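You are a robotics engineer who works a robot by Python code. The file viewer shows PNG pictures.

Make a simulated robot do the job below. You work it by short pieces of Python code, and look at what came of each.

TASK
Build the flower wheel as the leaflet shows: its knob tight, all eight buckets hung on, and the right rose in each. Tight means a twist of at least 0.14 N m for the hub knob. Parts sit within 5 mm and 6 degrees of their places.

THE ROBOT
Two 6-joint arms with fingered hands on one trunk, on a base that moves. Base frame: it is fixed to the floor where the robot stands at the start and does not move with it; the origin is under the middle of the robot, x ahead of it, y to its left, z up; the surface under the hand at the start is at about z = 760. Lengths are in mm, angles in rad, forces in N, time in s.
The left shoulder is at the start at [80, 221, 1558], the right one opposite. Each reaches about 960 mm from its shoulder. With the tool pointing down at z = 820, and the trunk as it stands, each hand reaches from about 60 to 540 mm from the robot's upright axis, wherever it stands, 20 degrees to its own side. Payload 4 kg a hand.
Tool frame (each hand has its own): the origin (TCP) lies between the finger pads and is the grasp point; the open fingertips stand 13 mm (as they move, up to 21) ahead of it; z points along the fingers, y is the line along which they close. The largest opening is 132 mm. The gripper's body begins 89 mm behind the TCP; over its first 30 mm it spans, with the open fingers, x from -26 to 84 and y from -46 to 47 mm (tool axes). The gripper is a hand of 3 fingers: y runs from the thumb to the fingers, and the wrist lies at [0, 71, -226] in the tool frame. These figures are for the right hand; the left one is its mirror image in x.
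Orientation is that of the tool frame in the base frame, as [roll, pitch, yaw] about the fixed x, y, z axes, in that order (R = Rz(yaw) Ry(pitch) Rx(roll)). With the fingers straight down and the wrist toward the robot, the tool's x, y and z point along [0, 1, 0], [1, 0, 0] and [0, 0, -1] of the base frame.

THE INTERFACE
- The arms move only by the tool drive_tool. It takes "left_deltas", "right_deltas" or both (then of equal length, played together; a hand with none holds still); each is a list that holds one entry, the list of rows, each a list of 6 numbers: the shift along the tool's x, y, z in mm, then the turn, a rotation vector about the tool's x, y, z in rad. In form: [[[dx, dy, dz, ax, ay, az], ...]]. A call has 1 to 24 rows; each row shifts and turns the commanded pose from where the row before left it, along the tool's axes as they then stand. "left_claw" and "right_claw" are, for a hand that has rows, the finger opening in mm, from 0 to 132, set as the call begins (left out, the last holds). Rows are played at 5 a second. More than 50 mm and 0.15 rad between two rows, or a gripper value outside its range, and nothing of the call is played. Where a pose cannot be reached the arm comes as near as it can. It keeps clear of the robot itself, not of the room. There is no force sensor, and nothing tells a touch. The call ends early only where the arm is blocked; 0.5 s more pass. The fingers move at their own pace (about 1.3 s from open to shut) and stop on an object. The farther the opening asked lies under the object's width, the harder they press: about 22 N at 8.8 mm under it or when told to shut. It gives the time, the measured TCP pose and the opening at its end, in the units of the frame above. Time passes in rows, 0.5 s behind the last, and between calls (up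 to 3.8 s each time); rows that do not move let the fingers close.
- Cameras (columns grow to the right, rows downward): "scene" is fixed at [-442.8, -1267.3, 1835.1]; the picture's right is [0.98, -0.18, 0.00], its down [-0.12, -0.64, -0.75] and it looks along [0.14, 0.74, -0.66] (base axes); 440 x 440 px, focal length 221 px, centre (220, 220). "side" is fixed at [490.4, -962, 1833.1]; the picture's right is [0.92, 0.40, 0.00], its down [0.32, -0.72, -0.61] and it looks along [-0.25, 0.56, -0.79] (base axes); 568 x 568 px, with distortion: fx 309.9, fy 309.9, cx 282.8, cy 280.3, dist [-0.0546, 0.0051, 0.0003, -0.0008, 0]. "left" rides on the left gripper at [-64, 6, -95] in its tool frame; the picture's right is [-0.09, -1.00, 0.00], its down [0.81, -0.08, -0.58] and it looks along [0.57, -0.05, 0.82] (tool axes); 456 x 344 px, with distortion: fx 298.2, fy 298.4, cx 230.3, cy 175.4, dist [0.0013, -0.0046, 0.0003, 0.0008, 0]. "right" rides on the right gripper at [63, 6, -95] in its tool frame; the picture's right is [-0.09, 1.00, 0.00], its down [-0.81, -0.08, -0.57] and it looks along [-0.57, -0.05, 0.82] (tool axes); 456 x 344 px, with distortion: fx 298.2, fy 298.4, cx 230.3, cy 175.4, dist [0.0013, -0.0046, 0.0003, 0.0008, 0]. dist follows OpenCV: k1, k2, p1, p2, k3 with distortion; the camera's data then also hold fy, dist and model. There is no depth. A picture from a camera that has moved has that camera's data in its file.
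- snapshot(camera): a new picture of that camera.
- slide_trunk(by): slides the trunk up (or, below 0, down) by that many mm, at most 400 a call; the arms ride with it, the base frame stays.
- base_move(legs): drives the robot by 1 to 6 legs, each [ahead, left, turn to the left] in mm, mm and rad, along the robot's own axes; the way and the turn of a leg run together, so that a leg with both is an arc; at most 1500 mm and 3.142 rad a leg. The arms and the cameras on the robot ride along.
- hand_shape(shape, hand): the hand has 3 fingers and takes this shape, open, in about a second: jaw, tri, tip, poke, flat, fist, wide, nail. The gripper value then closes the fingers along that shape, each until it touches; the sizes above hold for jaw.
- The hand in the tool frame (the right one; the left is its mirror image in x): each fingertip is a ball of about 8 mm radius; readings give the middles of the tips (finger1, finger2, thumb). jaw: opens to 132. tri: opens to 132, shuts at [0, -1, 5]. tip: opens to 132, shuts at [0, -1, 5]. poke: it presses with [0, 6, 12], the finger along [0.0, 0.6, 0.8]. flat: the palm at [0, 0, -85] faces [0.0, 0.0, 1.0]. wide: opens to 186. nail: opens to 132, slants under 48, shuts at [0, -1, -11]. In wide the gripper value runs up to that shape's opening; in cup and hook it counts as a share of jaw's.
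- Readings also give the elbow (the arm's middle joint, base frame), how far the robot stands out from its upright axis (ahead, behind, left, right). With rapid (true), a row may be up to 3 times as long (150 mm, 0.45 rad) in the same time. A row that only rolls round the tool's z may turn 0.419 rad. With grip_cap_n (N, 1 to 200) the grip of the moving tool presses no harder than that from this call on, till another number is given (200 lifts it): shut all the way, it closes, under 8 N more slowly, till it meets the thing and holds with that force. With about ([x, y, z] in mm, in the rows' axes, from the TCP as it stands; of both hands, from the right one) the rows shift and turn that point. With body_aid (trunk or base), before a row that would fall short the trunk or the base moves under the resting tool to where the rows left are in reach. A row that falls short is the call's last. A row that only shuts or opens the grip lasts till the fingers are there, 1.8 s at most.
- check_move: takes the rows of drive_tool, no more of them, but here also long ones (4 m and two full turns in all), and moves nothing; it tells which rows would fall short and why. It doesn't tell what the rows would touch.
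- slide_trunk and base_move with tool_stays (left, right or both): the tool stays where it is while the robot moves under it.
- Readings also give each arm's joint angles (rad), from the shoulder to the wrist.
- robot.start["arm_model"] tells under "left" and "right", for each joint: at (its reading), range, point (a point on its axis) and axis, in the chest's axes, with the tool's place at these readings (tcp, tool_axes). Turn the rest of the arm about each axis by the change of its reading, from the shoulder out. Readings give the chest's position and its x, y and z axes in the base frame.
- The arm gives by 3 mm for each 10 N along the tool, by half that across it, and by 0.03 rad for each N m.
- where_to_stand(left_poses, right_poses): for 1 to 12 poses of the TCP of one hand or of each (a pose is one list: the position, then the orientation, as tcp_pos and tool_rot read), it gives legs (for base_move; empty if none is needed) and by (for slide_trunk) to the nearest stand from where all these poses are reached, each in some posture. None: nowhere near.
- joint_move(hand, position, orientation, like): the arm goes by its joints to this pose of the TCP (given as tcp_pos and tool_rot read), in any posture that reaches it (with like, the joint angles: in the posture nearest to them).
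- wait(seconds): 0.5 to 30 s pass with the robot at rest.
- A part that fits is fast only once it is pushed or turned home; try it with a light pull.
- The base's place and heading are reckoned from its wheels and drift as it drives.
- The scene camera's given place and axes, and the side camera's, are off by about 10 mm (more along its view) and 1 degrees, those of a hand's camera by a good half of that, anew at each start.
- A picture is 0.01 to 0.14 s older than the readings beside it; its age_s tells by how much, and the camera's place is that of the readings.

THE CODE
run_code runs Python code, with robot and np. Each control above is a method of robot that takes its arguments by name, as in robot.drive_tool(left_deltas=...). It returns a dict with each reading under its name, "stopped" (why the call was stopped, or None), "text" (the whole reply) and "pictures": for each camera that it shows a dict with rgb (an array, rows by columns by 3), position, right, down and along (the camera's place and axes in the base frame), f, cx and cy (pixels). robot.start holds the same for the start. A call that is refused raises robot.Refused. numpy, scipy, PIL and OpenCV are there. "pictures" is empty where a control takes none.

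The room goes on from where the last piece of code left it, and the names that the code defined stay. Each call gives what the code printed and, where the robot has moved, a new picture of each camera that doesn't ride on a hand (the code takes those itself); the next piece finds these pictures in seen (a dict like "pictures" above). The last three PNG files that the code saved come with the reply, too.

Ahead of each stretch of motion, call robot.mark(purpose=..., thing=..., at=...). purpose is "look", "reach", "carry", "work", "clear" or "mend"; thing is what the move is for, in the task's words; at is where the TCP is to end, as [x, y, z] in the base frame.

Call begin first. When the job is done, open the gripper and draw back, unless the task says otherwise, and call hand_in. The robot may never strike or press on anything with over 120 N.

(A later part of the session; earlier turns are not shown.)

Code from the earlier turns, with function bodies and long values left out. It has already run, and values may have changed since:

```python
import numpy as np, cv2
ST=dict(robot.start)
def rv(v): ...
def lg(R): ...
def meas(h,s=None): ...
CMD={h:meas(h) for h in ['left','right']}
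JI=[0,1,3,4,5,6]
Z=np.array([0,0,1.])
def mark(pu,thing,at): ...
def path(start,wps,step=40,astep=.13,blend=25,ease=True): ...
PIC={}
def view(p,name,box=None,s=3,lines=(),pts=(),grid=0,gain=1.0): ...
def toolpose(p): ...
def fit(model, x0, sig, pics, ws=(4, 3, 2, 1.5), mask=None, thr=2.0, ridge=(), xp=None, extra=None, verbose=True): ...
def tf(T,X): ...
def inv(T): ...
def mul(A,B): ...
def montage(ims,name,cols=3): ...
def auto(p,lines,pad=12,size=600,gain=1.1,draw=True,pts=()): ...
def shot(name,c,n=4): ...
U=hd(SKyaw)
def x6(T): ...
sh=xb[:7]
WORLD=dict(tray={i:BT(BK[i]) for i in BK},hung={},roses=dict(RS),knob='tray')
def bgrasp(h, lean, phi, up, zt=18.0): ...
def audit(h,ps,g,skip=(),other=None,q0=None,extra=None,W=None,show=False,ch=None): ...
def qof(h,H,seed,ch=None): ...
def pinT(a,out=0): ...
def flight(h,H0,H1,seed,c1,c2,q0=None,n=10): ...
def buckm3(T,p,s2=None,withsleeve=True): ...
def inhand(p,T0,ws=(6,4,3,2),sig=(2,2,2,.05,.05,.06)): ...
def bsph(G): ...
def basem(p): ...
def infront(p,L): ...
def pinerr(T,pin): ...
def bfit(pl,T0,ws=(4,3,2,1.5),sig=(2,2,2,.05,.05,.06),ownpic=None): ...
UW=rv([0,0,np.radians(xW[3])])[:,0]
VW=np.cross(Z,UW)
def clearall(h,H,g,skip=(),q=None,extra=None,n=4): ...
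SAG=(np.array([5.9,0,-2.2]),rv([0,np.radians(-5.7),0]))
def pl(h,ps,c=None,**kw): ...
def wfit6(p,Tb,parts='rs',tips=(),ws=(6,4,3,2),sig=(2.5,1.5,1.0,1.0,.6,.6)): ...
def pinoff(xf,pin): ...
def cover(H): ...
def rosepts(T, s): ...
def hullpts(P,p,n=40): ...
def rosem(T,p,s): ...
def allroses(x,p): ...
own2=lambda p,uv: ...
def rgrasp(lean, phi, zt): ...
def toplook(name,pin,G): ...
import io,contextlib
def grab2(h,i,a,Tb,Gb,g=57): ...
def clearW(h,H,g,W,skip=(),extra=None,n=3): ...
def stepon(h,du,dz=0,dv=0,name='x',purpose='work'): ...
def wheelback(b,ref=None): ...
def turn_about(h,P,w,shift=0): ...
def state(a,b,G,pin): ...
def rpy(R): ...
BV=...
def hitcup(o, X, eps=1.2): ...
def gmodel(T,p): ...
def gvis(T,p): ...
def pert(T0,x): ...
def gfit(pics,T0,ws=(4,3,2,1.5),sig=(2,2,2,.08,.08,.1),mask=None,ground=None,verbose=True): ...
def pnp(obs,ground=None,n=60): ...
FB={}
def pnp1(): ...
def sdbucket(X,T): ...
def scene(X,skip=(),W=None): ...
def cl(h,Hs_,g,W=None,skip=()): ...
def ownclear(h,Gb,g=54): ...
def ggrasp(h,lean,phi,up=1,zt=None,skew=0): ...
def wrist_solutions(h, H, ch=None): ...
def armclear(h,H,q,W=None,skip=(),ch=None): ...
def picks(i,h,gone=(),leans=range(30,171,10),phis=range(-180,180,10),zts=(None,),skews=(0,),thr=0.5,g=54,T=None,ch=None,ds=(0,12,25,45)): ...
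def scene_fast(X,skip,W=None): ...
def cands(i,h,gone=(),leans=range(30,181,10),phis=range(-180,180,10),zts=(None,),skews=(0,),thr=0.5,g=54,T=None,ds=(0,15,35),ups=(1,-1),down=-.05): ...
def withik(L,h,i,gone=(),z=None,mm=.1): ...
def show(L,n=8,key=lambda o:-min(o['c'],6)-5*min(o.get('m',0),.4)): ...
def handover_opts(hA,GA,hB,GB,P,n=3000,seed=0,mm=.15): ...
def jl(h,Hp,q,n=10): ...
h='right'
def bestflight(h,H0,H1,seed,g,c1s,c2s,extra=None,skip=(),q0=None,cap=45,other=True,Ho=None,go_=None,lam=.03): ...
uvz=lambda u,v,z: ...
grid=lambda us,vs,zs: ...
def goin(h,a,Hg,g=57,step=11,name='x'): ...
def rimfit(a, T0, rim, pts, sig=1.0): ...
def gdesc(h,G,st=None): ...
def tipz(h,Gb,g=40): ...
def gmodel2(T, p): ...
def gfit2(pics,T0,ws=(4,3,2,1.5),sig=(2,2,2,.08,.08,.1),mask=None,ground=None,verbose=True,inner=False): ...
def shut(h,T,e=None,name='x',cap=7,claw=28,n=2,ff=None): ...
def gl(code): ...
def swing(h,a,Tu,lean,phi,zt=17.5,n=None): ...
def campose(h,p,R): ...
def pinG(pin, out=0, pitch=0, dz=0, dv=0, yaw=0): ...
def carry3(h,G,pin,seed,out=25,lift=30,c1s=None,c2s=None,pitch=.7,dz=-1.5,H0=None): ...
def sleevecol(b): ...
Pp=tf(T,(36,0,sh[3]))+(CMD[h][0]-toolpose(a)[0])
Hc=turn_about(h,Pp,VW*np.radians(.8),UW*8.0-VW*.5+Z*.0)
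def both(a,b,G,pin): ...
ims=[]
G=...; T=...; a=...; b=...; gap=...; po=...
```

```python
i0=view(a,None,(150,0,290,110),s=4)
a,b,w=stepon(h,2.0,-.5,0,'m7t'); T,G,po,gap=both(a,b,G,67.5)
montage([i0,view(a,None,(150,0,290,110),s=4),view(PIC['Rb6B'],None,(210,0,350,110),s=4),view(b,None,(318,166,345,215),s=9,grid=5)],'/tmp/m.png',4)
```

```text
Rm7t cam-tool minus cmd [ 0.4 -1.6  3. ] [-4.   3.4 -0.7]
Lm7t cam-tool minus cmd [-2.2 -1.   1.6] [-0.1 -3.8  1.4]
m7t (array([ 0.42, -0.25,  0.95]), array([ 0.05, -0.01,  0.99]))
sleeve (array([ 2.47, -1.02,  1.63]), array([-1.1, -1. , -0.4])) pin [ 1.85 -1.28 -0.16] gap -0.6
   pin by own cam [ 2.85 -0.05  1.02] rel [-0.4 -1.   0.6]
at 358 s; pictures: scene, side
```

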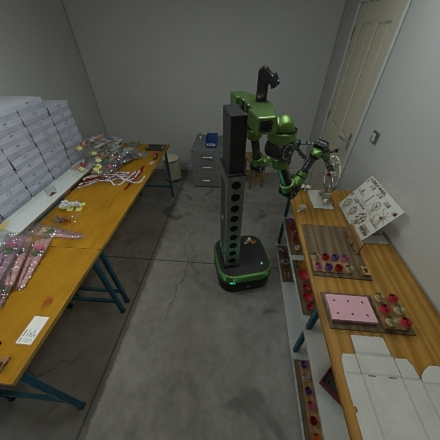

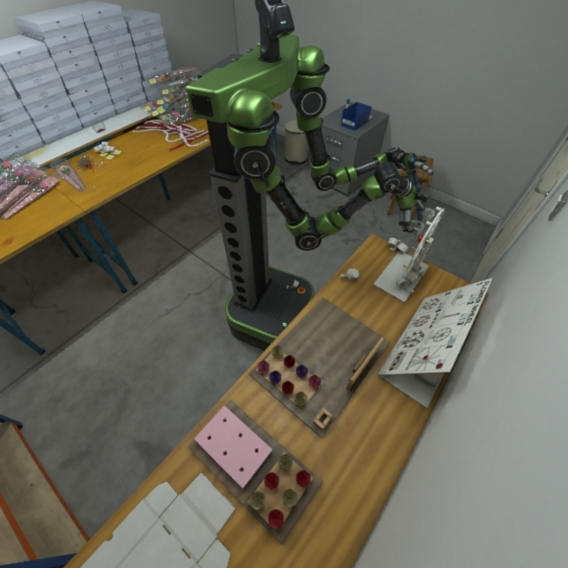

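View /tmp/m.png

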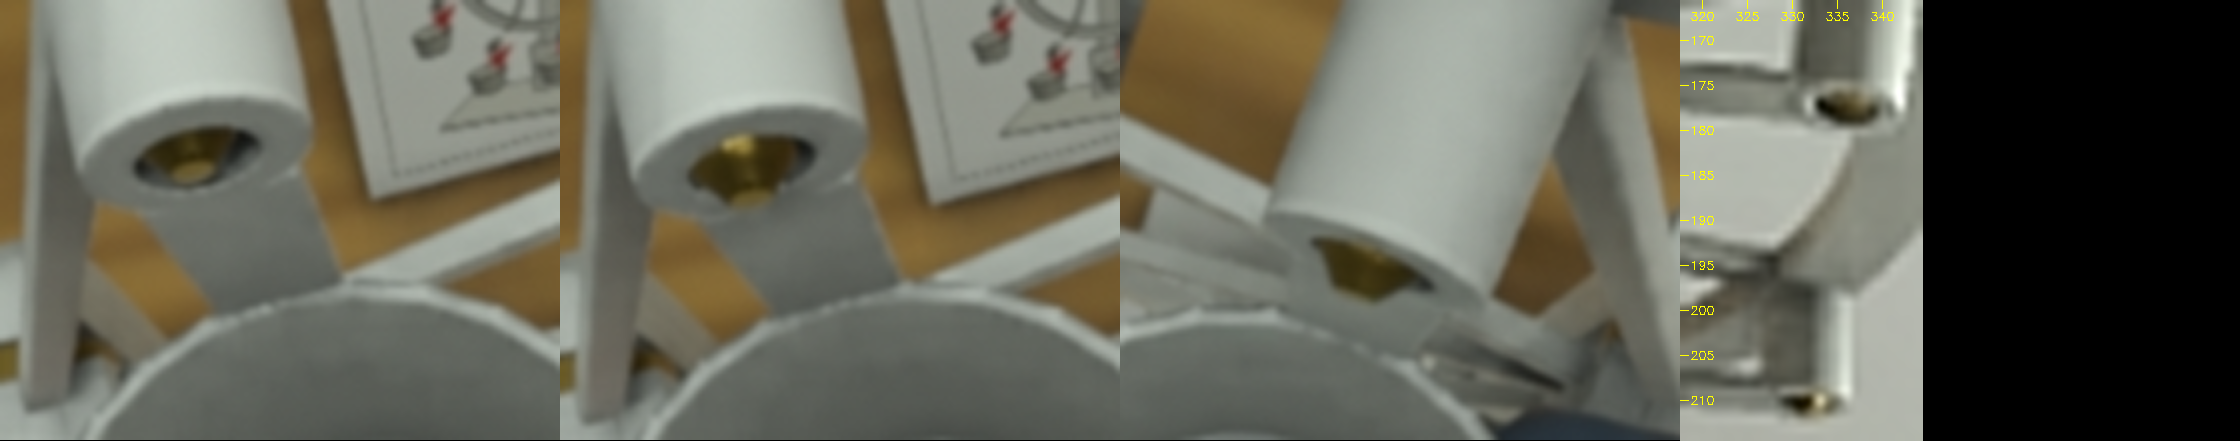

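```python
print(tf(FB[6],(0,0,18)),FB[6][1][:,2],FB[6][1][:,0])
T6=gfit2([PIC['Rm7a'],PIC['Rm7b'],PIC['Rm7e']],FB[6],ws=(6,4,3,2),ground=765.5); print(tf(T6,(0,0,18)),T6[1][:,2],T6[1][:,0])
montage([auto(PIC[n],gvis(T6,PIC[n]),pad=10,size=600) for n in ('Rm7a','Rm7e','Lm7ref')],'/tmp/a.png',3)
FB[6]=T6; WORLD['tray'][6]=T6; WORLD['hung'][67.5]=mul(pinT(67.5),SAG)
L=cands(6,h,leans=(30,35,40,44),phis=range(-75,-39,5),zts=(17,),skews=(0,3,6,9),ups=(1,),thr=1,g=54)
L=[dict(o,tz=tipz(h,o['Gb']).tolist()) for o in L]
K_=[o for o in withik(L,h,6) if o['q'][5]<0]; show(K_,14,key=lambda o:o['sk']*.5-min(o['c'],6)-20*min(o['m'],.3))
```

```text
[647.664 -34.017 786.723] [ 0.671 -0.705  0.23 ] [ 0.679  0.46  -0.572]
fit [ 0.44   0.298  0.772  0.025  0.001 -0.001] 
 sd [0.103 0.248 0.144 0.009 0.006 0.01 ] [('Rm7a', 57, 0.26), ('Rm7b', 6, 0.86), ('Rm7e', 38, 0.6)]
[648.104 -33.719 787.495] [ 0.664 -0.718  0.209] [ 0.678  0.46  -0.573]
    {'up': 1, 'lean': 35, 'phi': -60, 'zt': 17, 'sk': 9, 'c': 7.6, 'k': 'socket', 'tz': [19.6, 6.0, 21.5], 'm': 0.37} hd 127 pitch 48 [-0.04  0.8   0.4   1.01 -1.09  2.47]
    {'up': 1, 'lean': 40, 'phi': -65, 'zt': 17, 'sk': 9, 'c': 6.8, 'k': 'socket', 'tz': [20.4, 5.2, 21.5], 'm': 0.36} hd 133 pitch 53 [-0.08  0.75  0.56  0.82 -1.11  2.64]
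    {'up': 1, 'lean': 40, 'phi': -60, 'zt': 17, 'sk': 9, 'c': 6.6, 'k': 'socket', 'tz': [20.4, 5.2, 21.5], 'm': 0.43} hd 128 pitch 53 [-0.06  0.7   0.63  0.89 -1.11  2.57]
    {'up': 1, 'lean': 40, 'phi': -65, 'zt': 17, 'sk': 6, 'c': 4.4, 'k': 'socket', 'tz': [21.8, 6.5, 20.0], 'm': 0.33} hd 137 pitch 52 [-0.08  0.85  0.37  0.85 -1.09  2.54]
    {'up': 1, 'lean': 40, 'phi': -55, 'zt': 17, 'sk': 6, 'c': 4.4, 'k': 'socket', 'tz': [21.8, 6.5, 20.0], 'm': 0.54} hd 126 pitch 52 [-0.05  0.72  0.58  0.98 -1.13  2.43]
    {'up': 1, 'lean': 40, 'phi': -55, 'zt': 17, 'sk': 9, 'c': 5.9, 'k': 'plate', 'tz': [20.4, 5.2, 21.5], 'm': 0.51} hd 122 pitch 52 [-0.05  0.66  0.68  0.97 -1.12  2.49]
    {'up': 1, 'lean': 40, 'phi': -50, 'zt': 17, 'sk': 3, 'c': 2.9, 'k': 'socket', 'tz': [23.3, 7.9, 18.5], 'm': 0.47} hd 125 pitch 52 [-0.04  0.75  0.51  1.06 -1.16  2.28]
    {'up': 1, 'lean': 44, 'phi': -45, 'zt': 17, 'sk': 0, 'c': 1.4, 'k': 'socket', 'tz': [25.3, 8.7, 17.0], 'm': 0.61} hd 122 pitch 55 [-0.04  0.68  0.65  1.06 -1.19  2.22]
    {'up': 1, 'lean': 40, 'phi': -45, 'zt': 17, 'sk': 0, 'c': 1.3, 'k': 'plate', 'tz': [24.7, 9.3, 17.0], 'm': 0.38} hd 123 pitch 51 [-0.03  0.79  0.41  1.14 -1.19  2.13]
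    {'up': 1, 'lean': 44, 'phi': -55, 'zt': 17, 'sk': 9, 'c': 5.8, 'k': 'socket', 'tz': [21.0, 4.5, 21.5], 'm': 0.46} hd 122 pitch 56 [-0.06  0.62  0.8   0.9  -1.11  2.54]
    {'up': 1, 'lean': 40, 'phi': -60, 'zt': 17, 'sk': 6, 'c': 4.2, 'k': 'socket', 'tz': [21.8, 6.5, 20.0], 'm': 0.47} hd 131 pitch 52 [-0.06  0.77  0.51  0.91 -1.12  2.5 ]
    {'up': 1, 'lean': 44, 'phi': -65, 'zt': 17, 'sk': 9, 'c': 5.7, 'k': 'socket', 'tz': [21.0, 4.5, 21.5], 'm': 0.31} hd 135 pitch 57 [-0.1   0.7   0.68  0.74 -1.12  2.69]
    {'up': 1, 'lean': 44, 'phi': -60, 'zt': 17, 'sk': 9, 'c': 5.6, 'k': 'socket', 'tz': [21.0, 4.5, 21.5], 'm': 0.38} hd 129 pitch 57 [-0.08  0.65  0.75  0.81 -1.11  2.62]
    {'up': 1, 'lean': 40, 'phi': -70, 'zt': 17, 'sk': 9, 'c': 5.5, 'k': 'plate', 'tz': [20.4, 5.2, 21.5], 'm': 0.31} hd 139 pitch 53 [-0.09  0.83  0.43  0.75 -1.08  2.69]
at 358 s; pictures: a.png
```

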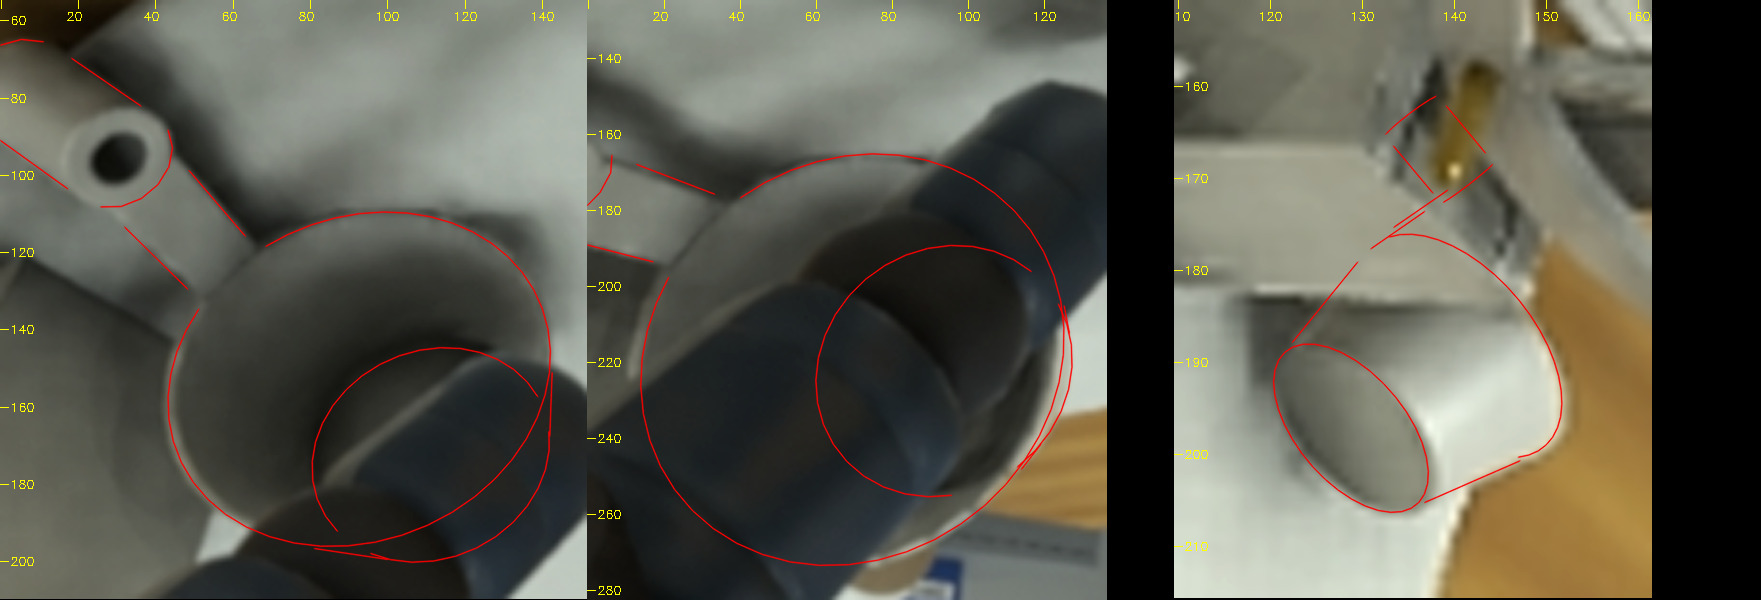

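```python
Gb=ggrasp(h,40,-58,1,17.3,7); Hg=mul(FB[6],Gb); seed=np.array([-.06,.74,0,.55,.92,-1.12,2.5]); print(tipz(h,Gb))
for d in (0,20,40,60):
    H=(Hg[0]-Hg[1][:,2]*d,Hg[1]); q=qof(h,H,seed); print(d,H[0].round(),q[JI].round(2),clearall(h,H,54,skip=('b6',),n=4),armclear(h,H,q))
Hp=(Hg[0]-Hg[1][:,2]*45,Hg[1])
H0=(CMD[h][0]-UW*1.5,CMD[h][1]); z=H0[1][:,2]; H1=(H0[0]-z*16-U*1,H0[1]); H2=(H0[0]-z*32-U*18,H0[1])
c1,c2=bestflight(h,H2,Hp,seed,56,grid((-60,-110),(-60,-130),(-40,0)),grid((-100,-50,0),(-190,-130),(20,70)))
ps=path(H0,[H1,H2]+flight(h,H2,Hp,seed,c1,c2),step=38,astep=.142,blend=10)
Q=audit(h,ps,56,show=True)
```

```text
[21.7  6.4 20.8]
0 [650. -35. 791.] [-0.06  0.73  0.58  0.93 -1.12  2.5 ] [('socket', 5.3, [0.0, -45.0, -17.0]), ('plate', 8.0, [12.0, 35.0, 4.0]), ('table', 12.9, [12.0, 35.0, 4.0]), ('wheel', 20.7, [-32.0, 8.0, -125.0])] (np.float64(43.105858522320815), 'wheel')
20 [658. -44. 807.] [-0.04  0.74  0.61  0.92 -1.16  2.52] [('socket', 14.3, [0.0, -42.0, -10.0]), ('leaflet', 22.2, [66.0, -2.0, -103.0]), ('plate', 23.8, [12.0, 35.0, 4.0]), ('wheel', 27.5, [-12.0, 39.0, -75.0])] (np.float64(53.70714864248171), 'wheel')
40 [665. -54. 823.] [-0.02  0.75  0.64  0.91 -1.2   2.54] [('leaflet', 21.7, [66.0, -2.0, -103.0]), ('socket', 22.3, [0.0, -35.0, 4.0]), ('wheel', 28.6, [-12.0, 39.0, -75.0]), ('plate', 39.7, [12.0, 35.0, 4.0])] (np.float64(63.84801211200599), 'wheel')
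60 [673. -64. 838.] [-0.01  0.77  0.65  0.9  -1.23  2.56] [('leaflet', 21.3, [66.0, -2.0, -103.0]), ('wheel', 30.4, [-12.0, 45.0, -59.0]), ('socket', 32.3, [0.0, -35.0, 4.0]), ('plate', 55.5, [12.0, 35.0, 4.0])] (np.float64(75.021818127873), 'wheel')
[(array([ -60., -130.,  -40.]), array([ -50., -190.,   20.]), np.float64(15.7), 429, np.float64(0.24)), (array([-110., -130.,  -40.]), array([ -50., -190.,   20.]), np.float64(16.0), 446, np.float64(0.18))]
0 [ 592.    5. 1086.] [-0.48  0.39  2.11  0.11 -1.56  2.32] 5 h67.5 203 163
1 [ 565.    2. 1094.] [-0.5   0.35  2.21  0.11 -1.6   2.35] 18 h67.5 212 152
2 [ 548.  -26. 1078.] [-0.44  0.25  2.29  0.17 -1.57  2.36] 13 h67.5 245 139
3 [ 537.  -53. 1057.] [-0.36  0.17  2.33  0.24 -1.53  2.38] 26 h67.5 276 130
4 [ 533.  -78. 1031.] [-0.28  0.12  2.32  0.31 -1.5   2.4 ] 39 h67.5 305 124
5 [ 535. -100. 1003.] [-0.19  0.08  2.28  0.38 -1.46  2.42] 52 wheel 334 121
6 [ 543. -119.  973.] [-0.11  0.07  2.19  0.45 -1.43  2.44] 43 wheel 360 124
7 [ 552. -132.  941.] [-0.05  0.09  2.09  0.52 -1.39  2.45] 38 wheel 384 129
8 [ 569. -138.  910.] [ 0.    0.13  1.94  0.6  -1.36  2.47] 21 wheel 402 144
9 [ 590. -135.  881.] [ 0.03  0.19  1.76  0.67 -1.32  2.49] 15 wheel 411 165
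10 [ 613. -123.  856.] [ 0.04  0.29  1.55  0.75 -1.28  2.51] 22 wheel 415 192
11 [ 636. -101.  839.] [ 0.03  0.4   1.32  0.81 -1.25  2.53] 11 wheel 410 224
12 [654. -81. 828.] [ 0.01  0.54  1.05  0.86 -1.22  2.54] 20 wheel 402 260
13 [666. -61. 826.] [-0.01  0.69  0.76  0.9  -1.21  2.55] 23 b6 391 296
14 [667. -56. 827.] [-0.02  0.75  0.64  0.9  -1.21  2.55] 21 b6 387 310
right n 15 ikerr 0.000 margin 0.24 step 0.29 clear 5 h67.5 @0 hands 203 elbow 121 q [-0.02  0.75  0.64  0.9  -1.21  2.55]
at 358 s; pictures: none, as the robot has not moved
```

```python
H2=(H0[0]-z*32-U*38,H0[1])
Hm=(Hp[0]-VW*75-UW*12+Z*4,Hp[1])
c1,c2=bestflight(h,H2,Hm,seed,56,grid((-50,-90),(-30,-90),(-40,0)),grid((-130,-80),(-120,-70,-30),(10,60)))
ps=path(H0,[H1,H2]+flight(h,H2,Hm,seed,c1,c2)+[Hp],step=36,astep=.142,blend=14)
Q=audit(h,ps,56,show=True)
```

```text
[(array([-50., -90., -40.]), array([-130., -120.,   10.]), np.float64(44.7), 409, np.float64(0.22)), (array([-90., -90., -40.]), array([-130., -120.,   10.]), np.float64(47.8), 425, np.float64(0.18))]
0 [ 592.    5. 1085.] [-0.49  0.38  2.11  0.11 -1.56  2.32] 4 h67.5 203 162
1 [ 560.   14. 1095.] [-0.54  0.36  2.19  0.07 -1.62  2.36] 28 h67.5 201 149
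2 [ 537.   -3. 1084.] [-0.51  0.28  2.28  0.12 -1.61  2.38] 32 h67.5 225 137
3 [ 522.  -27. 1063.] [-0.44  0.19  2.34  0.2  -1.58  2.4 ] 42 h67.5 255 127
4 [ 513.  -50. 1037.] [-0.37  0.13  2.34  0.27 -1.56  2.42] 52 h67.5 282 120
5 [ 507.  -73. 1010.] [-0.29  0.08  2.33  0.34 -1.54  2.44] 64 h67.5 311 115
6 [506. -94. 981.] [-0.21  0.05  2.28  0.4  -1.52  2.45] 74 h67.5 339 112
7 [ 509. -113.  951.] [-0.12  0.03  2.21  0.47 -1.5   2.47] 76 wheel 367 113
8 [ 517. -130.  921.] [-0.04  0.05  2.1   0.54 -1.48  2.49] 62 wheel 392 120
9 [ 531. -142.  891.] [ 0.02  0.09  1.95  0.62 -1.46  2.51] 49 wheel 416 134
10 [ 552. -148.  865.] [ 0.07  0.17  1.77  0.69 -1.43  2.53] 47 wheel 433 159
11 [ 579. -146.  846.] [ 0.1   0.27  1.54  0.77 -1.41  2.55] 48 wheel 443 193
12 [ 607. -138.  834.] [ 0.1   0.41  1.28  0.83 -1.39  2.56] 51 wheel 445 234
13 [ 630. -128.  830.] [ 0.1   0.56  1.    0.87 -1.38  2.57] 41 leaflet 443 276
14 [ 646. -102.  829.] [ 0.06  0.65  0.84  0.89 -1.32  2.57] 30 leaflet 422 294
15 [661. -69. 827.] [ 0.    0.72  0.71  0.9  -1.24  2.56] 24 leaflet 397 305
16 [667. -56. 827.] [-0.02  0.75  0.64  0.9  -1.2   2.55] 21 b6 387 310
right n 17 ikerr 0.000 margin 0.22 step 0.28 clear 4 h67.5 @0 hands 201 elbow 112 q [-0.02  0.75  0.64  0.9  -1.2   2.55]
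at 358 s; pictures: none, as the robot has not moved
```

```python
def release(h,pin,name,ease=1.5,g=60,back=38,side=None):
    H0=(CMD[h][0]-UW*ease,CMD[h][1]); z=H0[1][:,2]; H1=(H0[0]-z*16-U*1,H0[1]); H2=(H0[0]-z*32-U*back+(0 if side is None else side),H0[1])
    mark('clear','bucket',H2[0])
    if ease: pl(h,path(CMD[h],[H0],step=1.5,ease=False),quiet=True)
    ps=path(H0,[H1,H2],step=20,blend=6,ease=False)
    pl(h,[H0]*2+ps,g)
    a=shot(name,h); T=bfit([a],mul(pinT(pin),SAG),ownpic=a,ws=(6,4,3,2),sig=(3,3,3,.1,.1,.1)); print('hung',pinerr(T,pin))
    WORLD['hung'][pin]=mul(pinT(pin),SAG); return a,T
a,T=release(h,67.5,'Rm7u')
b=shot('Lm7u','left',8); print(wheelback(b))
montage([view(a,None,s=1.7,lines=buckm3(T,a)),view(b,None,(270,150,365,240),s=6.5,grid=10)],'/tmp/m.png',2)
```

```text
right t 361.4 pos [ 551.2   16.9 1100.2] err [-1.741  0.63   2.777] rot err [-0.001  0.002 -0.003] gap 59.4 q [-0.571  0.363  0.     2.213  0.042 -1.641  2.37 ]
Rm7u cam-tool minus cmd [-0.3  1.   1.2] [-0.2  2.7 -0.9]
hung (array([-2.2 ,  0.78,  2.09]), array([ 0.6, -7. ,  0.1]))
Lm7u cam-tool minus cmd [-2.4 -1.   1.7] [-0.2 -4.   1.2]
(array([0.11, 0.17, 0.99]), array([ 0.12, -0.1 ,  0.97]))
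at 361 s; pictures: scene, side, m.png
```

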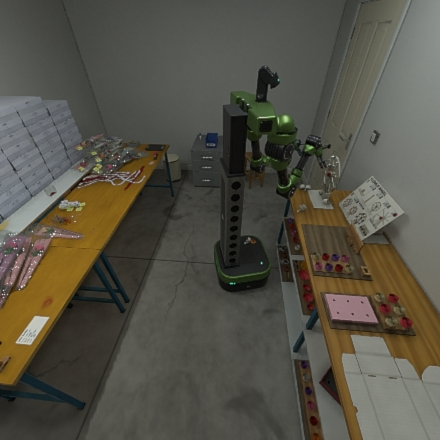

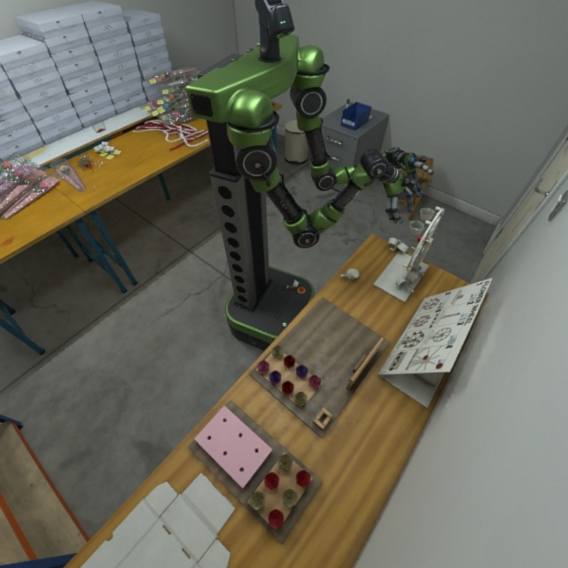

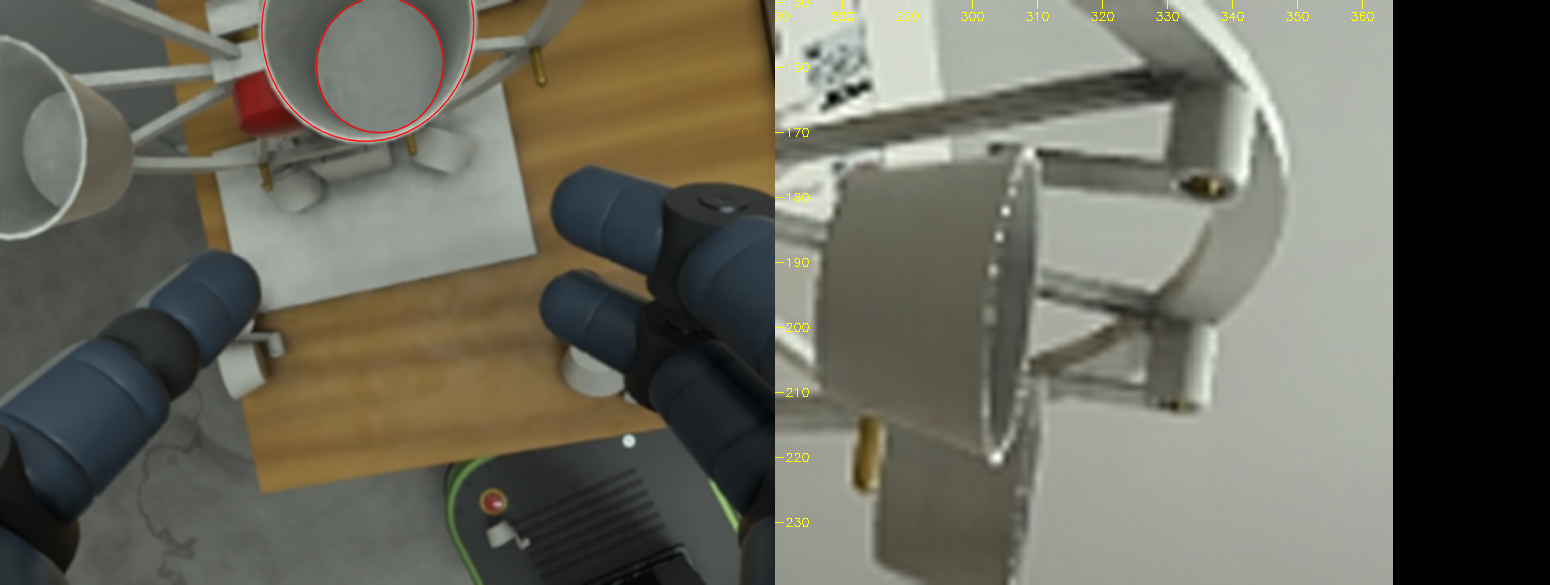

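```python
H2=CMD[h]
ps=path(H2,flight(h,H2,Hm,seed,c1,c2)+[Hp],step=34,astep=.142,blend=14); ps=ps[:-2]+path(ps[-3],[Hp],step=18)
Q=audit(h,ps,56)
mark('mend','bucket',Hg[0]); pl(h,ps,54)
a=shot('Rm6a',h); T6=gfit2([a],FB[6],ws=(8,6,4,3,2)); print(tf(T6,(0,0,18))-tf(FB[6],(0,0,18)),np.degrees(lg(T6[1]@FB[6][1].T)),tf(T6,BV)[:,2].min())
view(a,'/tmp/a.png',s=2.2,lines=gvis(T6,a)+[(l,(0,255,0)) for l in infront(a,basem(a))])
```

```text
right n 18 ikerr 0.000 margin 0.22 step 0.27 clear 21 b6 @17 hands 218 elbow 112 q [-0.02  0.75  0.64  0.9  -1.2   2.55]
right t 365.4 pos [665.6 -58.1 826.5] err [-1.497 -1.701 -0.03 ] rot err [ 0.001  0.004 -0.005] gap 53.9 q [-0.021  0.717  0.     0.717  0.894 -1.225  2.583]
Rm6a cam-tool minus cmd [-2.3 -1.6 -0.5] [ 4.2  3.5 -4.2]
fit [ 0.267 -0.349  1.383 -0.014  0.026 -0.016] 
 sd [0.09  0.195 0.169 0.006 0.007 0.007] [('Rm6a', 99, 0.41)]
[ 0.267 -0.349  1.383] [-0.674  1.039  1.432] 766.3288570306596
at 365 s; pictures: scene, side, a.png
```

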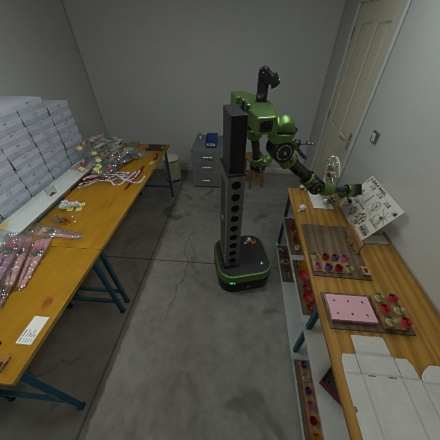

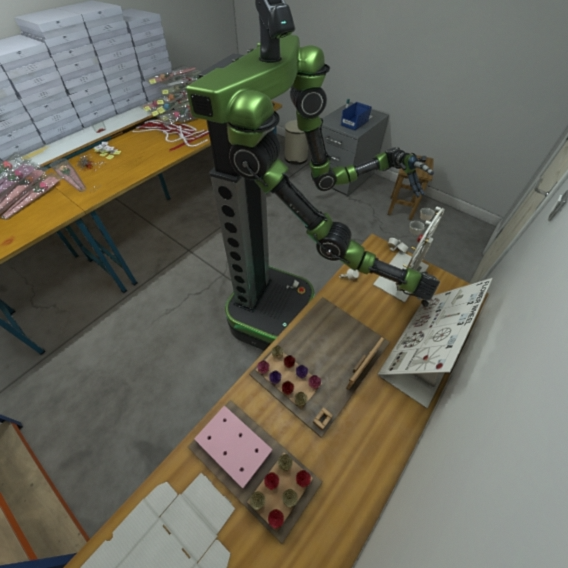

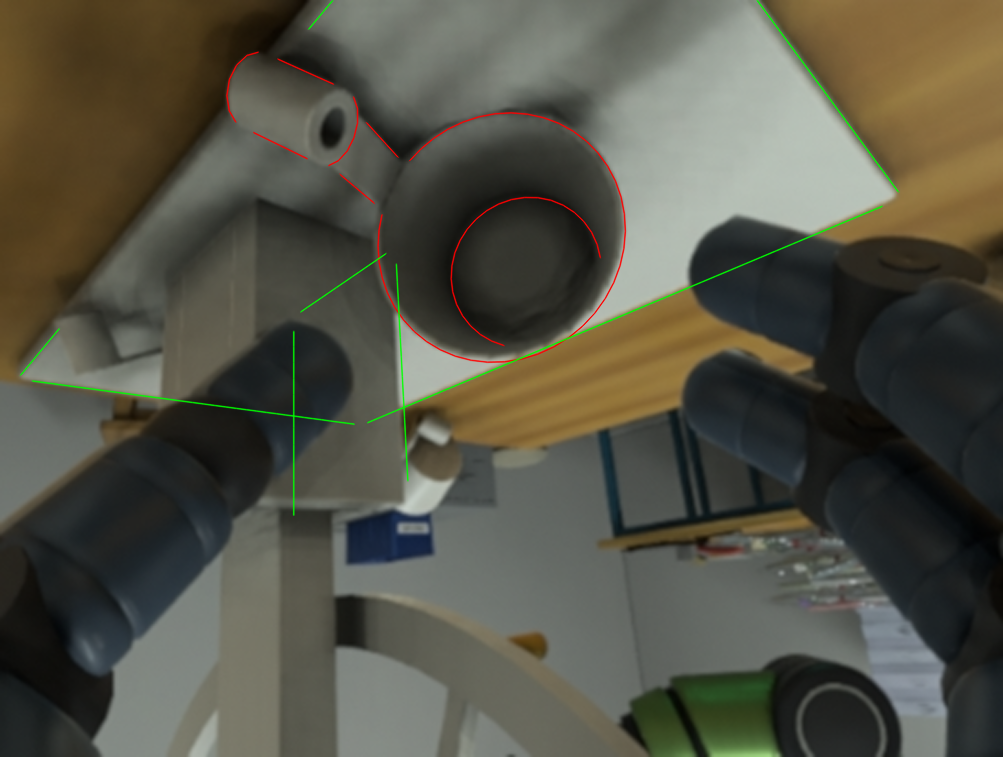

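```python
FB[6]=T6; WORLD['tray'][6]=T6; Gb=ggrasp(h,40,-58,1,17.0,7); Hg=mul(T6,Gb); print(clearall(h,Hg,54,skip=('b6',)))
a=goin(h,a,Hg,g=None,step=10,name='Rm6b'); T6=gfit2([a],T6,ws=(6,4,3,2)); gdesc(h,mul(inv(toolpose(a)),T6)); e=toolpose(a)[0]-mul(T6,Gb)[0]; print('off',e,e@Hg[1])
view(a,'/tmp/a.png',s=1.8,lines=gvis(T6,a))
```

```text
[('socket', 4.1, [0.0, -45.0, -17.0]), ('plate', 10.0, [12.0, 35.0, 4.0]), ('table', 15.0, [12.0, 35.0, 4.0]), ('leaflet', 21.1, [66.0, -2.0, -103.0])]
Rm6b cam-tool minus cmd [ 0.9 -1.1 -0.5] [ 2.5 -4.8 -4.3]
fit [ 0.234  1.057 -1.556 -0.021 -0.03  -0.016] 
 sd [0.056 0.099 0.06  0.005 0.004 0.006] [('Rm6b', 97, 0.47)]
lean 38.9 phi -49.1 skew -6.3 tips z [22.8  7.9 23.2] az [-133. -164.   35.] pen [-3.1 -5.6 -4.8]
off [ 1.845 -1.439  1.28 ] [ 0.983 -0.545 -2.418]
at 367 s; pictures: scene, side, a.png
```

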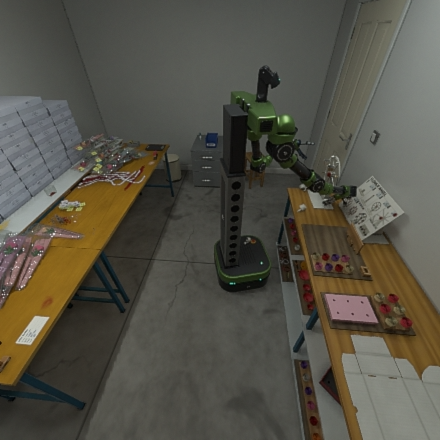

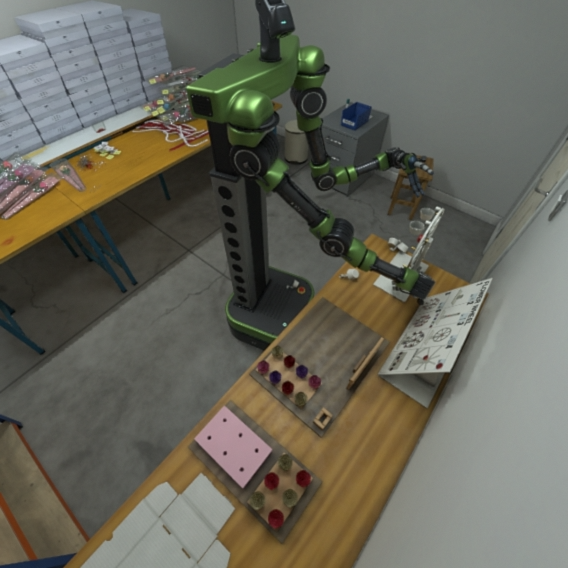

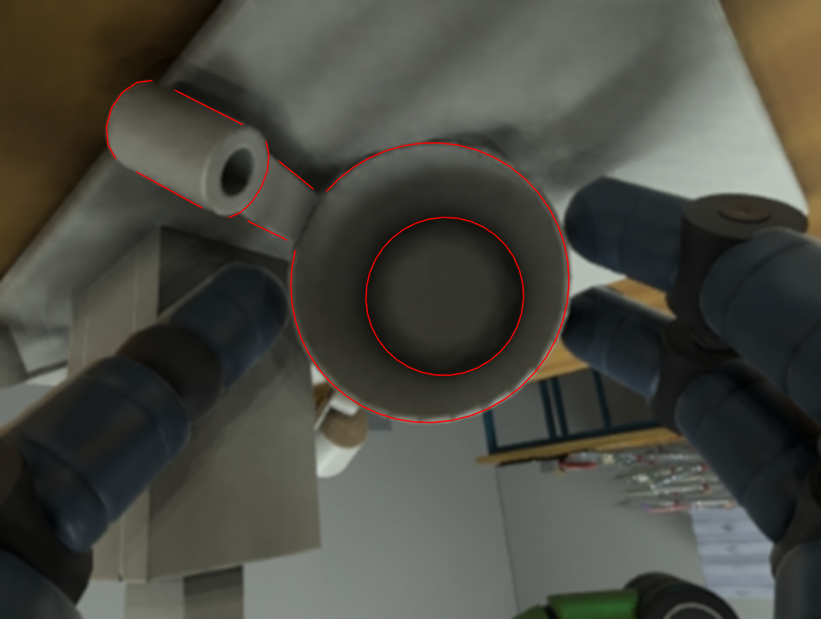

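```python
a,T,G=shut(h,T6,None,'Rm6c',n=5); WORLD['tray'].pop(6); XB=bsph(G)
tz=tf(inv(G),np.array(ST[h+'_fingertips']))[:,2].min()
phi=np.degrees(np.arctan2(inv(G)[1][1,2],inv(G)[1][0,2]))
Tu=(np.array([555,-175,760.5+max(.5,9-tz)]),rv([0,0,np.radians(-32-phi)])); Hs=mul(Tu,inv(G)); seed=np.array([-.19,-.2,0,1.76,.2,-.6,2.0])
H0=CMD[h]; z=H0[1][:,2]; H1=(H0[0]+Z*8-z*8-VW*6,H0[1]); H1b=(H0[0]+Z*16-z*8-VW*70+UW*0,H0[1]); H2=(Hs[0]+Z*22,Hs[1])
c1,c2=bestflight(h,H1b,H2,seed,42,grid((-20,0),(-30,-60),(0,20)),grid((20,40),(0,-30),(20,40)),extra=XB)
ps=path(H0,[H1,H1b]+flight(h,H1b,H2,seed,c1,c2)+[(Hs[0]+Z*8,Hs[1])],step=24,astep=.142,blend=10)
Q=audit(h,ps,42,extra=XB,show=True)
```

```text
right t 368.6 pos [651.5 -35.4 793.5] err [ 0.039 -1.331  1.094] rot err [ 0.004 -0.005 -0.004] gap 39.8 q [-0.066  0.738  0.     0.579  0.911 -1.143  2.505]
Rm6c cam-tool minus cmd [ 0.6 -1.2 -0.5] [ 2.7 -4.9 -4.9]
fit [ 2.786 -2.766  4.669 -0.062 -0.175 -0.319] 
 sd [0.108 0.121 0.067 0.004 0.005 0.007] [('Rm6c', 74, 0.4)]
lean 29.1 phi -37.0 skew -1.2 tips z [19.5  7.4 16. ] az [-103. -145.   47.] pen [1.7 1.5 1.6]
[(array([-20., -30.,   0.]), array([20., -0., 20.]), np.float64(45.5), 112, np.float64(0.37)), (array([  0., -30.,   0.]), array([20., -0., 20.]), np.float64(45.1), 114, np.float64(0.37))]
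0 [652. -42. 803.] [-0.05  0.75  0.59  0.9  -1.17  2.51] 14 socket 381 306
1 [648. -63. 809.] [-0.02  0.7   0.69  0.88 -1.23  2.54] 23 plate 396 300
2 [641. -86. 812.] [ 0.02  0.66  0.77  0.88 -1.29  2.54] 26 plate 414 296
3 [ 636. -105.  815.] [ 0.05  0.62  0.87  0.87 -1.33  2.54] 30 plate 429 287
4 [ 632. -110.  815.] [ 0.05  0.51  1.07  0.84 -1.31  2.51] 32 wheel 429 257
5 [ 624. -116.  815.] [ 0.04  0.4   1.26  0.8  -1.28  2.48] 25 wheel 429 227
6 [ 616. -125.  816.] [ 0.03  0.31  1.41  0.74 -1.24  2.43] 30 wheel 428 199
7 [ 606. -136.  816.] [ 0.02  0.22  1.55  0.68 -1.19  2.37] 33 wheel 429 173
8 [ 595. -148.  816.] [ 0.    0.14  1.66  0.61 -1.15  2.31] 37 table 433 148
9 [ 584. -160.  815.] [-0.02  0.06  1.74  0.53 -1.09  2.24] 36 table 435 126
10 [ 573. -169.  813.] [-0.05 -0.    1.8   0.45 -1.04  2.17] 33 table 435 107
11 [ 563. -174.  808.] [-0.09 -0.06  1.83  0.37 -0.98  2.1 ] 28 table 434 93
12 [ 556. -174.  797.] [-0.13 -0.1   1.83  0.31 -0.93  2.04] 18 table 432 85
13 [ 556. -174.  788.] [-0.13 -0.1   1.8   0.32 -0.9   2.02] 9 table 434 85
right n 14 ikerr 0.000 margin 0.46 step 0.21 clear 9 table @13 hands 381 elbow 85 q [-0.13 -0.1   1.8   0.32 -0.9   2.02]
at 369 s; pictures: scene, side, a.png
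```

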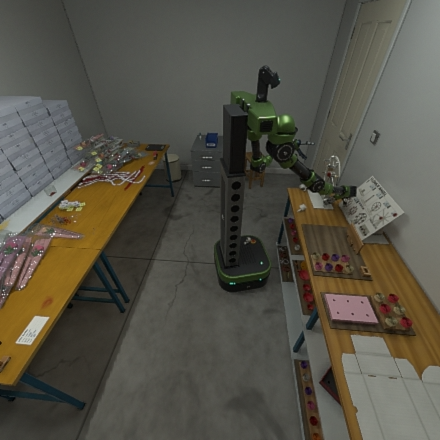

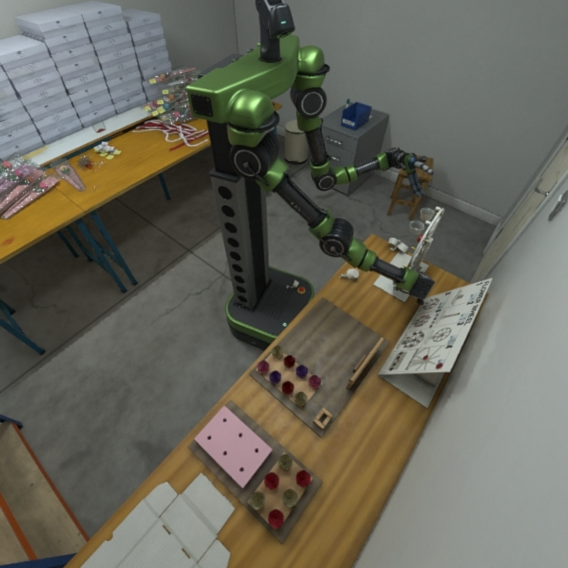

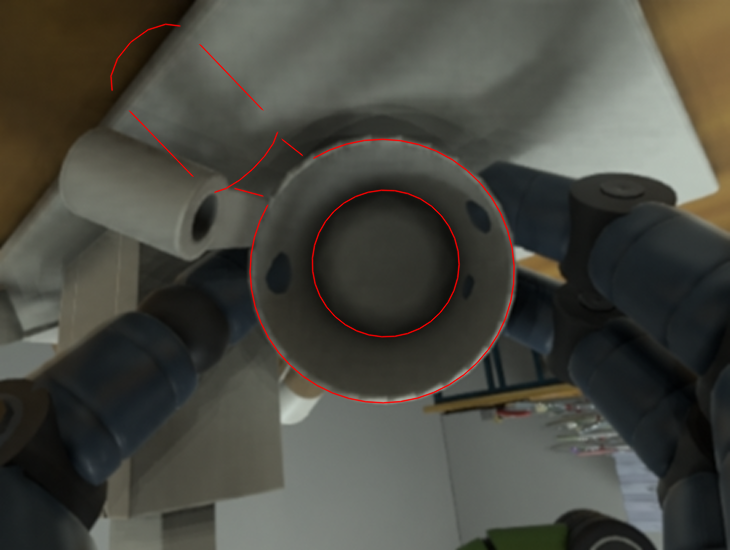

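```python
def yawfit(a,T,ff=None,yaws=range(-30,31,10),ws=(7,5,3,2)):
    best=None
    for y in yaws:
        T_=(ff or gfit2)([a],(T[0],T[1]@rv([0,0,np.radians(y)])),ws=ws,sig=(3,3,3,.1,.1,.15),verbose=False); k=fit.data[0][2].sum()
        if best is None or k>best[0]: best=(k,T_)
    print('edges',round(best[0])); return best[1]
T=yawfit(a,T); G=mul(inv(toolpose(a)),T); gdesc(h,G); view(a,'/tmp/a.png',s=1.6,lines=gvis(T,a)); XB=bsph(G)
def uprightT(h,G,xy,head,ground=760.5):
    tz=tf(inv(G),np.array(ST[h+'_fingertips']))[:,2].min(); phi=np.degrees(np.arctan2(inv(G)[1][1,2],inv(G)[1][0,2]))
    return np.array([*xy,ground+max(.5,9-tz)]),rv([0,0,np.radians(head-phi)])
Tu=uprightT(h,G,(555,-175),-45); Hs=mul(Tu,inv(G)); H2=(Hs[0]+Z*22,Hs[1]); H1b=(H0[0]+Z*16-z*8-VW*78+UW*0,H0[1])
c1,c2=bestflight(h,H1b,H2,seed,42,grid((-20,0),(-30,-60),(0,20)),grid((20,40),(0,-30),(20,40)),extra=XB)
ps=path(H0,[H1,H1b]+flight(h,H1b,H2,seed,c1,c2)+[(Hs[0]+Z*7,Hs[1])],step=24,astep=.142,blend=10)
Q=audit(h,ps,42,extra=XB,show=True)
for ph in (0,-15,-25):
    H=mul(pinT(337.5),bgrasp(h,35,ph,1,17.5)); print(ph,[q[JI].round(2) for q in wrist_solutions(h,H) if q[5]<0],clearall(h,H,60,n=3),[q[JI].round(2) for q in wrist_solutions(h,mul(Tu,bgrasp(h,35,ph,1,17.5))) if q[5]<0])
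```

```text
edges 70
lean 29.5 phi -60.5 skew -1.2 tips z [20.   7.8 16.4] az [-126. -168.   24.] pen [1.9 1.7 1.5]
[(array([-20., -30.,   0.]), array([20., -0., 20.]), np.float64(46.9), 105, np.float64(0.39)), (array([  0., -30.,   0.]), array([20., -0., 20.]), np.float64(46.4), 108, np.float64(0.39))]
0 [652. -42. 803.] [-0.05  0.75  0.59  0.9  -1.17  2.51] 14 socket 381 306
1 [647. -64. 809.] [-0.02  0.7   0.69  0.89 -1.23  2.54] 22 plate 397 300
2 [641. -87. 812.] [ 0.02  0.66  0.77  0.88 -1.29  2.54] 25 plate 415 296
3 [ 635. -109.  814.] [ 0.06  0.63  0.83  0.87 -1.33  2.54] 29 leaflet 433 292
4 [ 631. -116.  815.] [ 0.06  0.53  1.03  0.84 -1.32  2.54] 33 table 437 265
5 [ 624. -122.  815.] [ 0.05  0.42  1.24  0.77 -1.29  2.53] 31 wheel 435 233
6 [ 616. -130.  815.] [ 0.03  0.32  1.4   0.69 -1.24  2.51] 30 wheel 430 203
7 [ 606. -140.  816.] [ 0.01  0.23  1.54  0.59 -1.19  2.5 ] 35 wheel 428 176
8 [ 595. -151.  816.] [-0.02  0.15  1.66  0.48 -1.13  2.48] 36 table 428 150
9 [ 584. -162.  815.] [-0.06  0.08  1.74  0.36 -1.07  2.47] 35 table 427 128
10 [ 573. -170.  813.] [-0.11  0.01  1.8   0.23 -1.    2.45] 33 table 425 109
11 [ 563. -174.  808.] [-0.17 -0.04  1.82  0.11 -0.94  2.43] 28 table 422 96
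12 [ 556. -175.  796.] [-0.21 -0.08  1.8   0.02 -0.87  2.42] 16 table 418 89
13 [ 556. -174.  787.] [-0.21 -0.08  1.78  0.01 -0.84  2.42] 7 table 419 88
right n 14 ikerr 0.000 margin 0.46 step 0.20 clear 7 table @13 hands 381 elbow 88 q [-0.21 -0.08  1.78  0.01 -0.84  2.42]
0 [array([-0.32,  0.05,  1.96,  0.32, -1.17,  1.94])] [('wheel', 14.9, [66.0, -2.0, -103.0]), ('h67.5', 34.4, [66.0, -2.0, -103.0]), ('knob', 72.2, [0.0, -52.0, -44.0])] [array([ 0.16, -0.03,  1.69,  0.88, -1.49,  0.92])]
-15 [array([-0.41,  0.08,  1.93,  0.02, -1.11,  2.29])] [('wheel', 14.1, [66.0, -2.0, -103.0]), ('h67.5', 32.6, [66.0, -2.0, -103.0]), ('knob', 60.6, [0.0, -52.0, -44.0])] [array([ 0.08, -0.1 ,  1.76,  0.8 , -1.24,  1.15])]
-25 [array([-0.47,  0.11,  1.88, -0.17, -1.12,  2.52])] [('wheel', 13.3, [66.0, -2.0, -103.0]), ('h67.5', 31.6, [66.0, -2.0, -103.0]), ('knob', 54.7, [0.0, -45.0, -59.0])] [array([ 0.01, -0.13,  1.79,  0.7 , -1.07,  1.35])]
at 369 s; pictures: a.png
```

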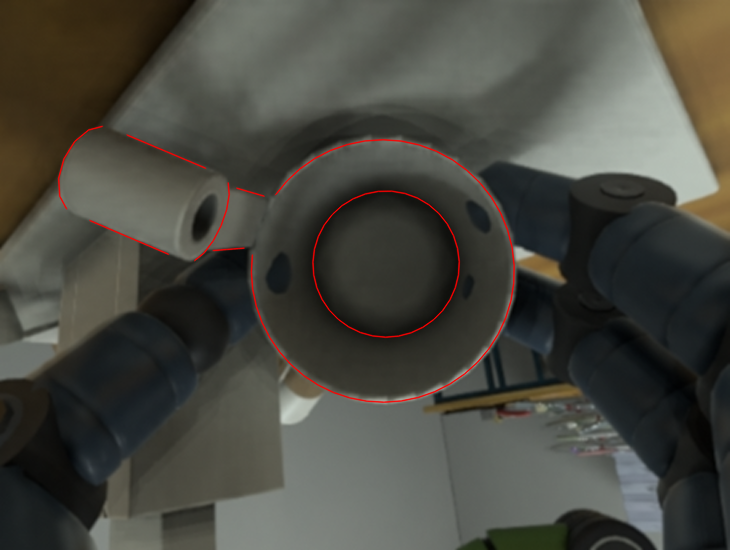

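```python
mark('mend','bucket',Hs[0]); pl(h,ps)
a=shot('Rm6d',h); T=gfit2([a],mul(toolpose(a),G),ws=(6,4,3,2)); G=mul(inv(toolpose(a)),T); gdesc(h,G); print(x6(T), x6(mul(meas(h),G)))
view(a,'/tmp/a.png',s=1.4,lines=gvis(T,a))
```

```text
right t 371.9 pos [ 553.1 -173.5  788.3] err [-2.683  0.96   1.161] rot err [-0.002  0.001 -0.005] gap 39.9 q [-0.227 -0.086  0.     1.794 -0.005 -0.85   2.44 ]
Rm6d cam-tool minus cmd [-2.4  0.3  1.2] [-0.1  0.4 -5.5]
fit [ 0.049 -0.244  0.027  0.003 -0.012  0.01 ] 
 sd [0.046 0.053 0.099 0.003 0.003 0.004] [('Rm6d', 92, 0.27)]
lean 29.3 phi -62.2 skew -0.5 tips z [20.3  8.1 16.1] az [-127. -170.   24.] pen [2.2 1.7 1.4]
[ 552.853 -174.842  769.899   15.738    0.139   -0.654] [ 552.547 -174.207  769.91    15.751    0.065   -0.627]
at 372 s; pictures: scene, side, a.png
```

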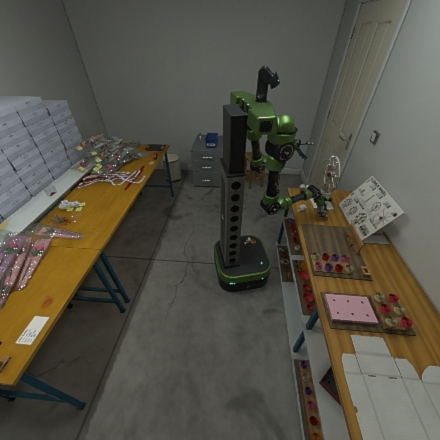

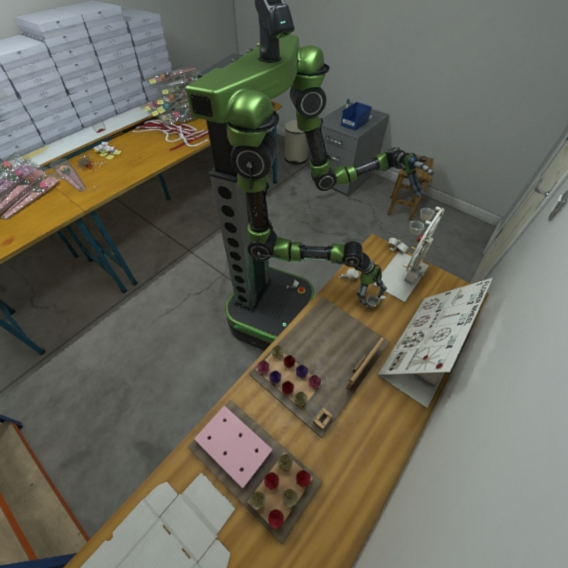

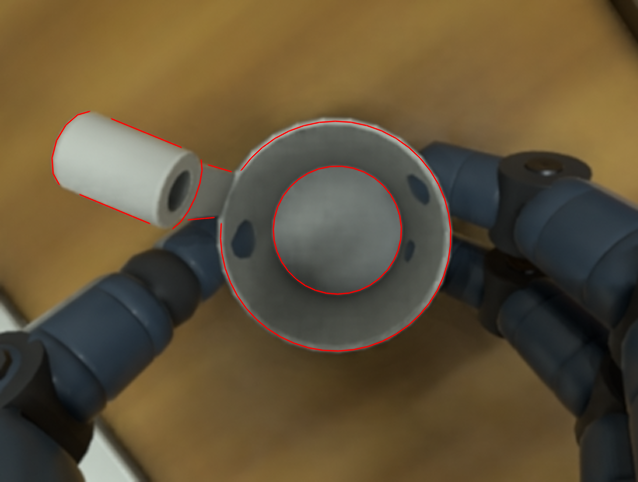

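```python
def setdown(h,T,name,ground=759.8,dz=None):
    tz=tf(inv(G),np.array(ST[h+'_fingertips']))[:,2].min(); d=T[0][2]-(ground+max(.7,8.8-tz)) if dz is None else dz
    Hc=(CMD[h][0]-Z*d,CMD[h][1]); mark('mend','bucket',Hc[0])
    pl(h,path(CMD[h],[Hc],step=4),quiet=True); pl(h,[Hc]*2,60)
    a=shot(name,h); T0=(np.r_[T[0][:2],ground],rv([0,0,np.radians(x6(T)[3])])); Tu=gfit2([a],T0,ws=(8,6,4,3,2)); print(x6(Tu)); return a,Tu
a,Tu=setdown(h,T,'Rm6e'); i0=view(a,None,s=1.4,lines=gvis(Tu,a))
assert abs(x6(Tu)[4:]).max()<4 and fit.data[0][2].sum()>60
ps,Tu,Gb=swing(h,a,Tu,35,-10); WORLD['tray'][6]=Tu; Q=audit(h,ps,60,skip=('table',))
mark('reach','bucket',ps[-1][0]); pl(h,ps)
a=shot('Rm6f',h); Tf=inhand(a,Tu); print(x6(Tf)); gdesc(h,mul(inv(toolpose(a)),Tf)); e=toolpose(a)[0]-mul(Tf,Gb)[0]; print('off',e,e@CMD[h][1])
montage([i0,view(a,None,s=1.4,lines=buckm3(Tf,a))],'/tmp/m.png',2)
```

```text
right t 374.9 pos [ 552.8 -174.   781.3] err [-2.983  0.46   3.538] rot err [ 0.001  0.001 -0.007] gap 60.5 q [-0.222 -0.084  0.     1.77  -0.002 -0.829  2.436]
Rm6e cam-tool minus cmd [-1.6 -0.2  4.7] [-0.   1.6 -4.8]
fit [-0.904 -0.104  1.314  0.002 -0.011 -0.017] 
 sd [0.041 0.043 0.115 0.003 0.003 0.004] [('Rm6e', 102, 0.22)]
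[ 552.133 -174.853  761.115   14.786    0.135   -0.644]
right n 9 ikerr 0.000 margin 0.70 step 0.23 clear 6 b6 @7 hands 425 elbow 77 q [ 0.11 -0.09  1.73  0.83 -1.31  1.07]
right t 378.1 pos [ 549.5 -172.6  780.4] err [-0.913  0.961  0.937] rot err [-0.001 -0.    -0.003] gap 59.2 q [ 0.096 -0.094  0.     1.751  0.827 -1.302  1.084]
Rm6f cam-tool minus cmd [-0.9  0.4  1.3] [-0.7 -0.9  0.4]
fit [-0.67  -0.316 -1.766  0.    -0.013  0.005] 
 sd [0.04  0.051 0.122 0.003 0.003 0.005] [('Rm6f', 116, 0.2)]
[ 551.717 -175.1    759.35    15.089    0.001   -0.753]
lean 34.3 phi -10.5 skew 0.2 tips z [24.1 10.9 18.1] az [ -83. -115.   79.] pen [-3.9 -7.4 -8.6]
off [0.726 0.811 0.251] [ 0.792 -0.748  0.248]
at 378 s; pictures: scene, side, m.png
```

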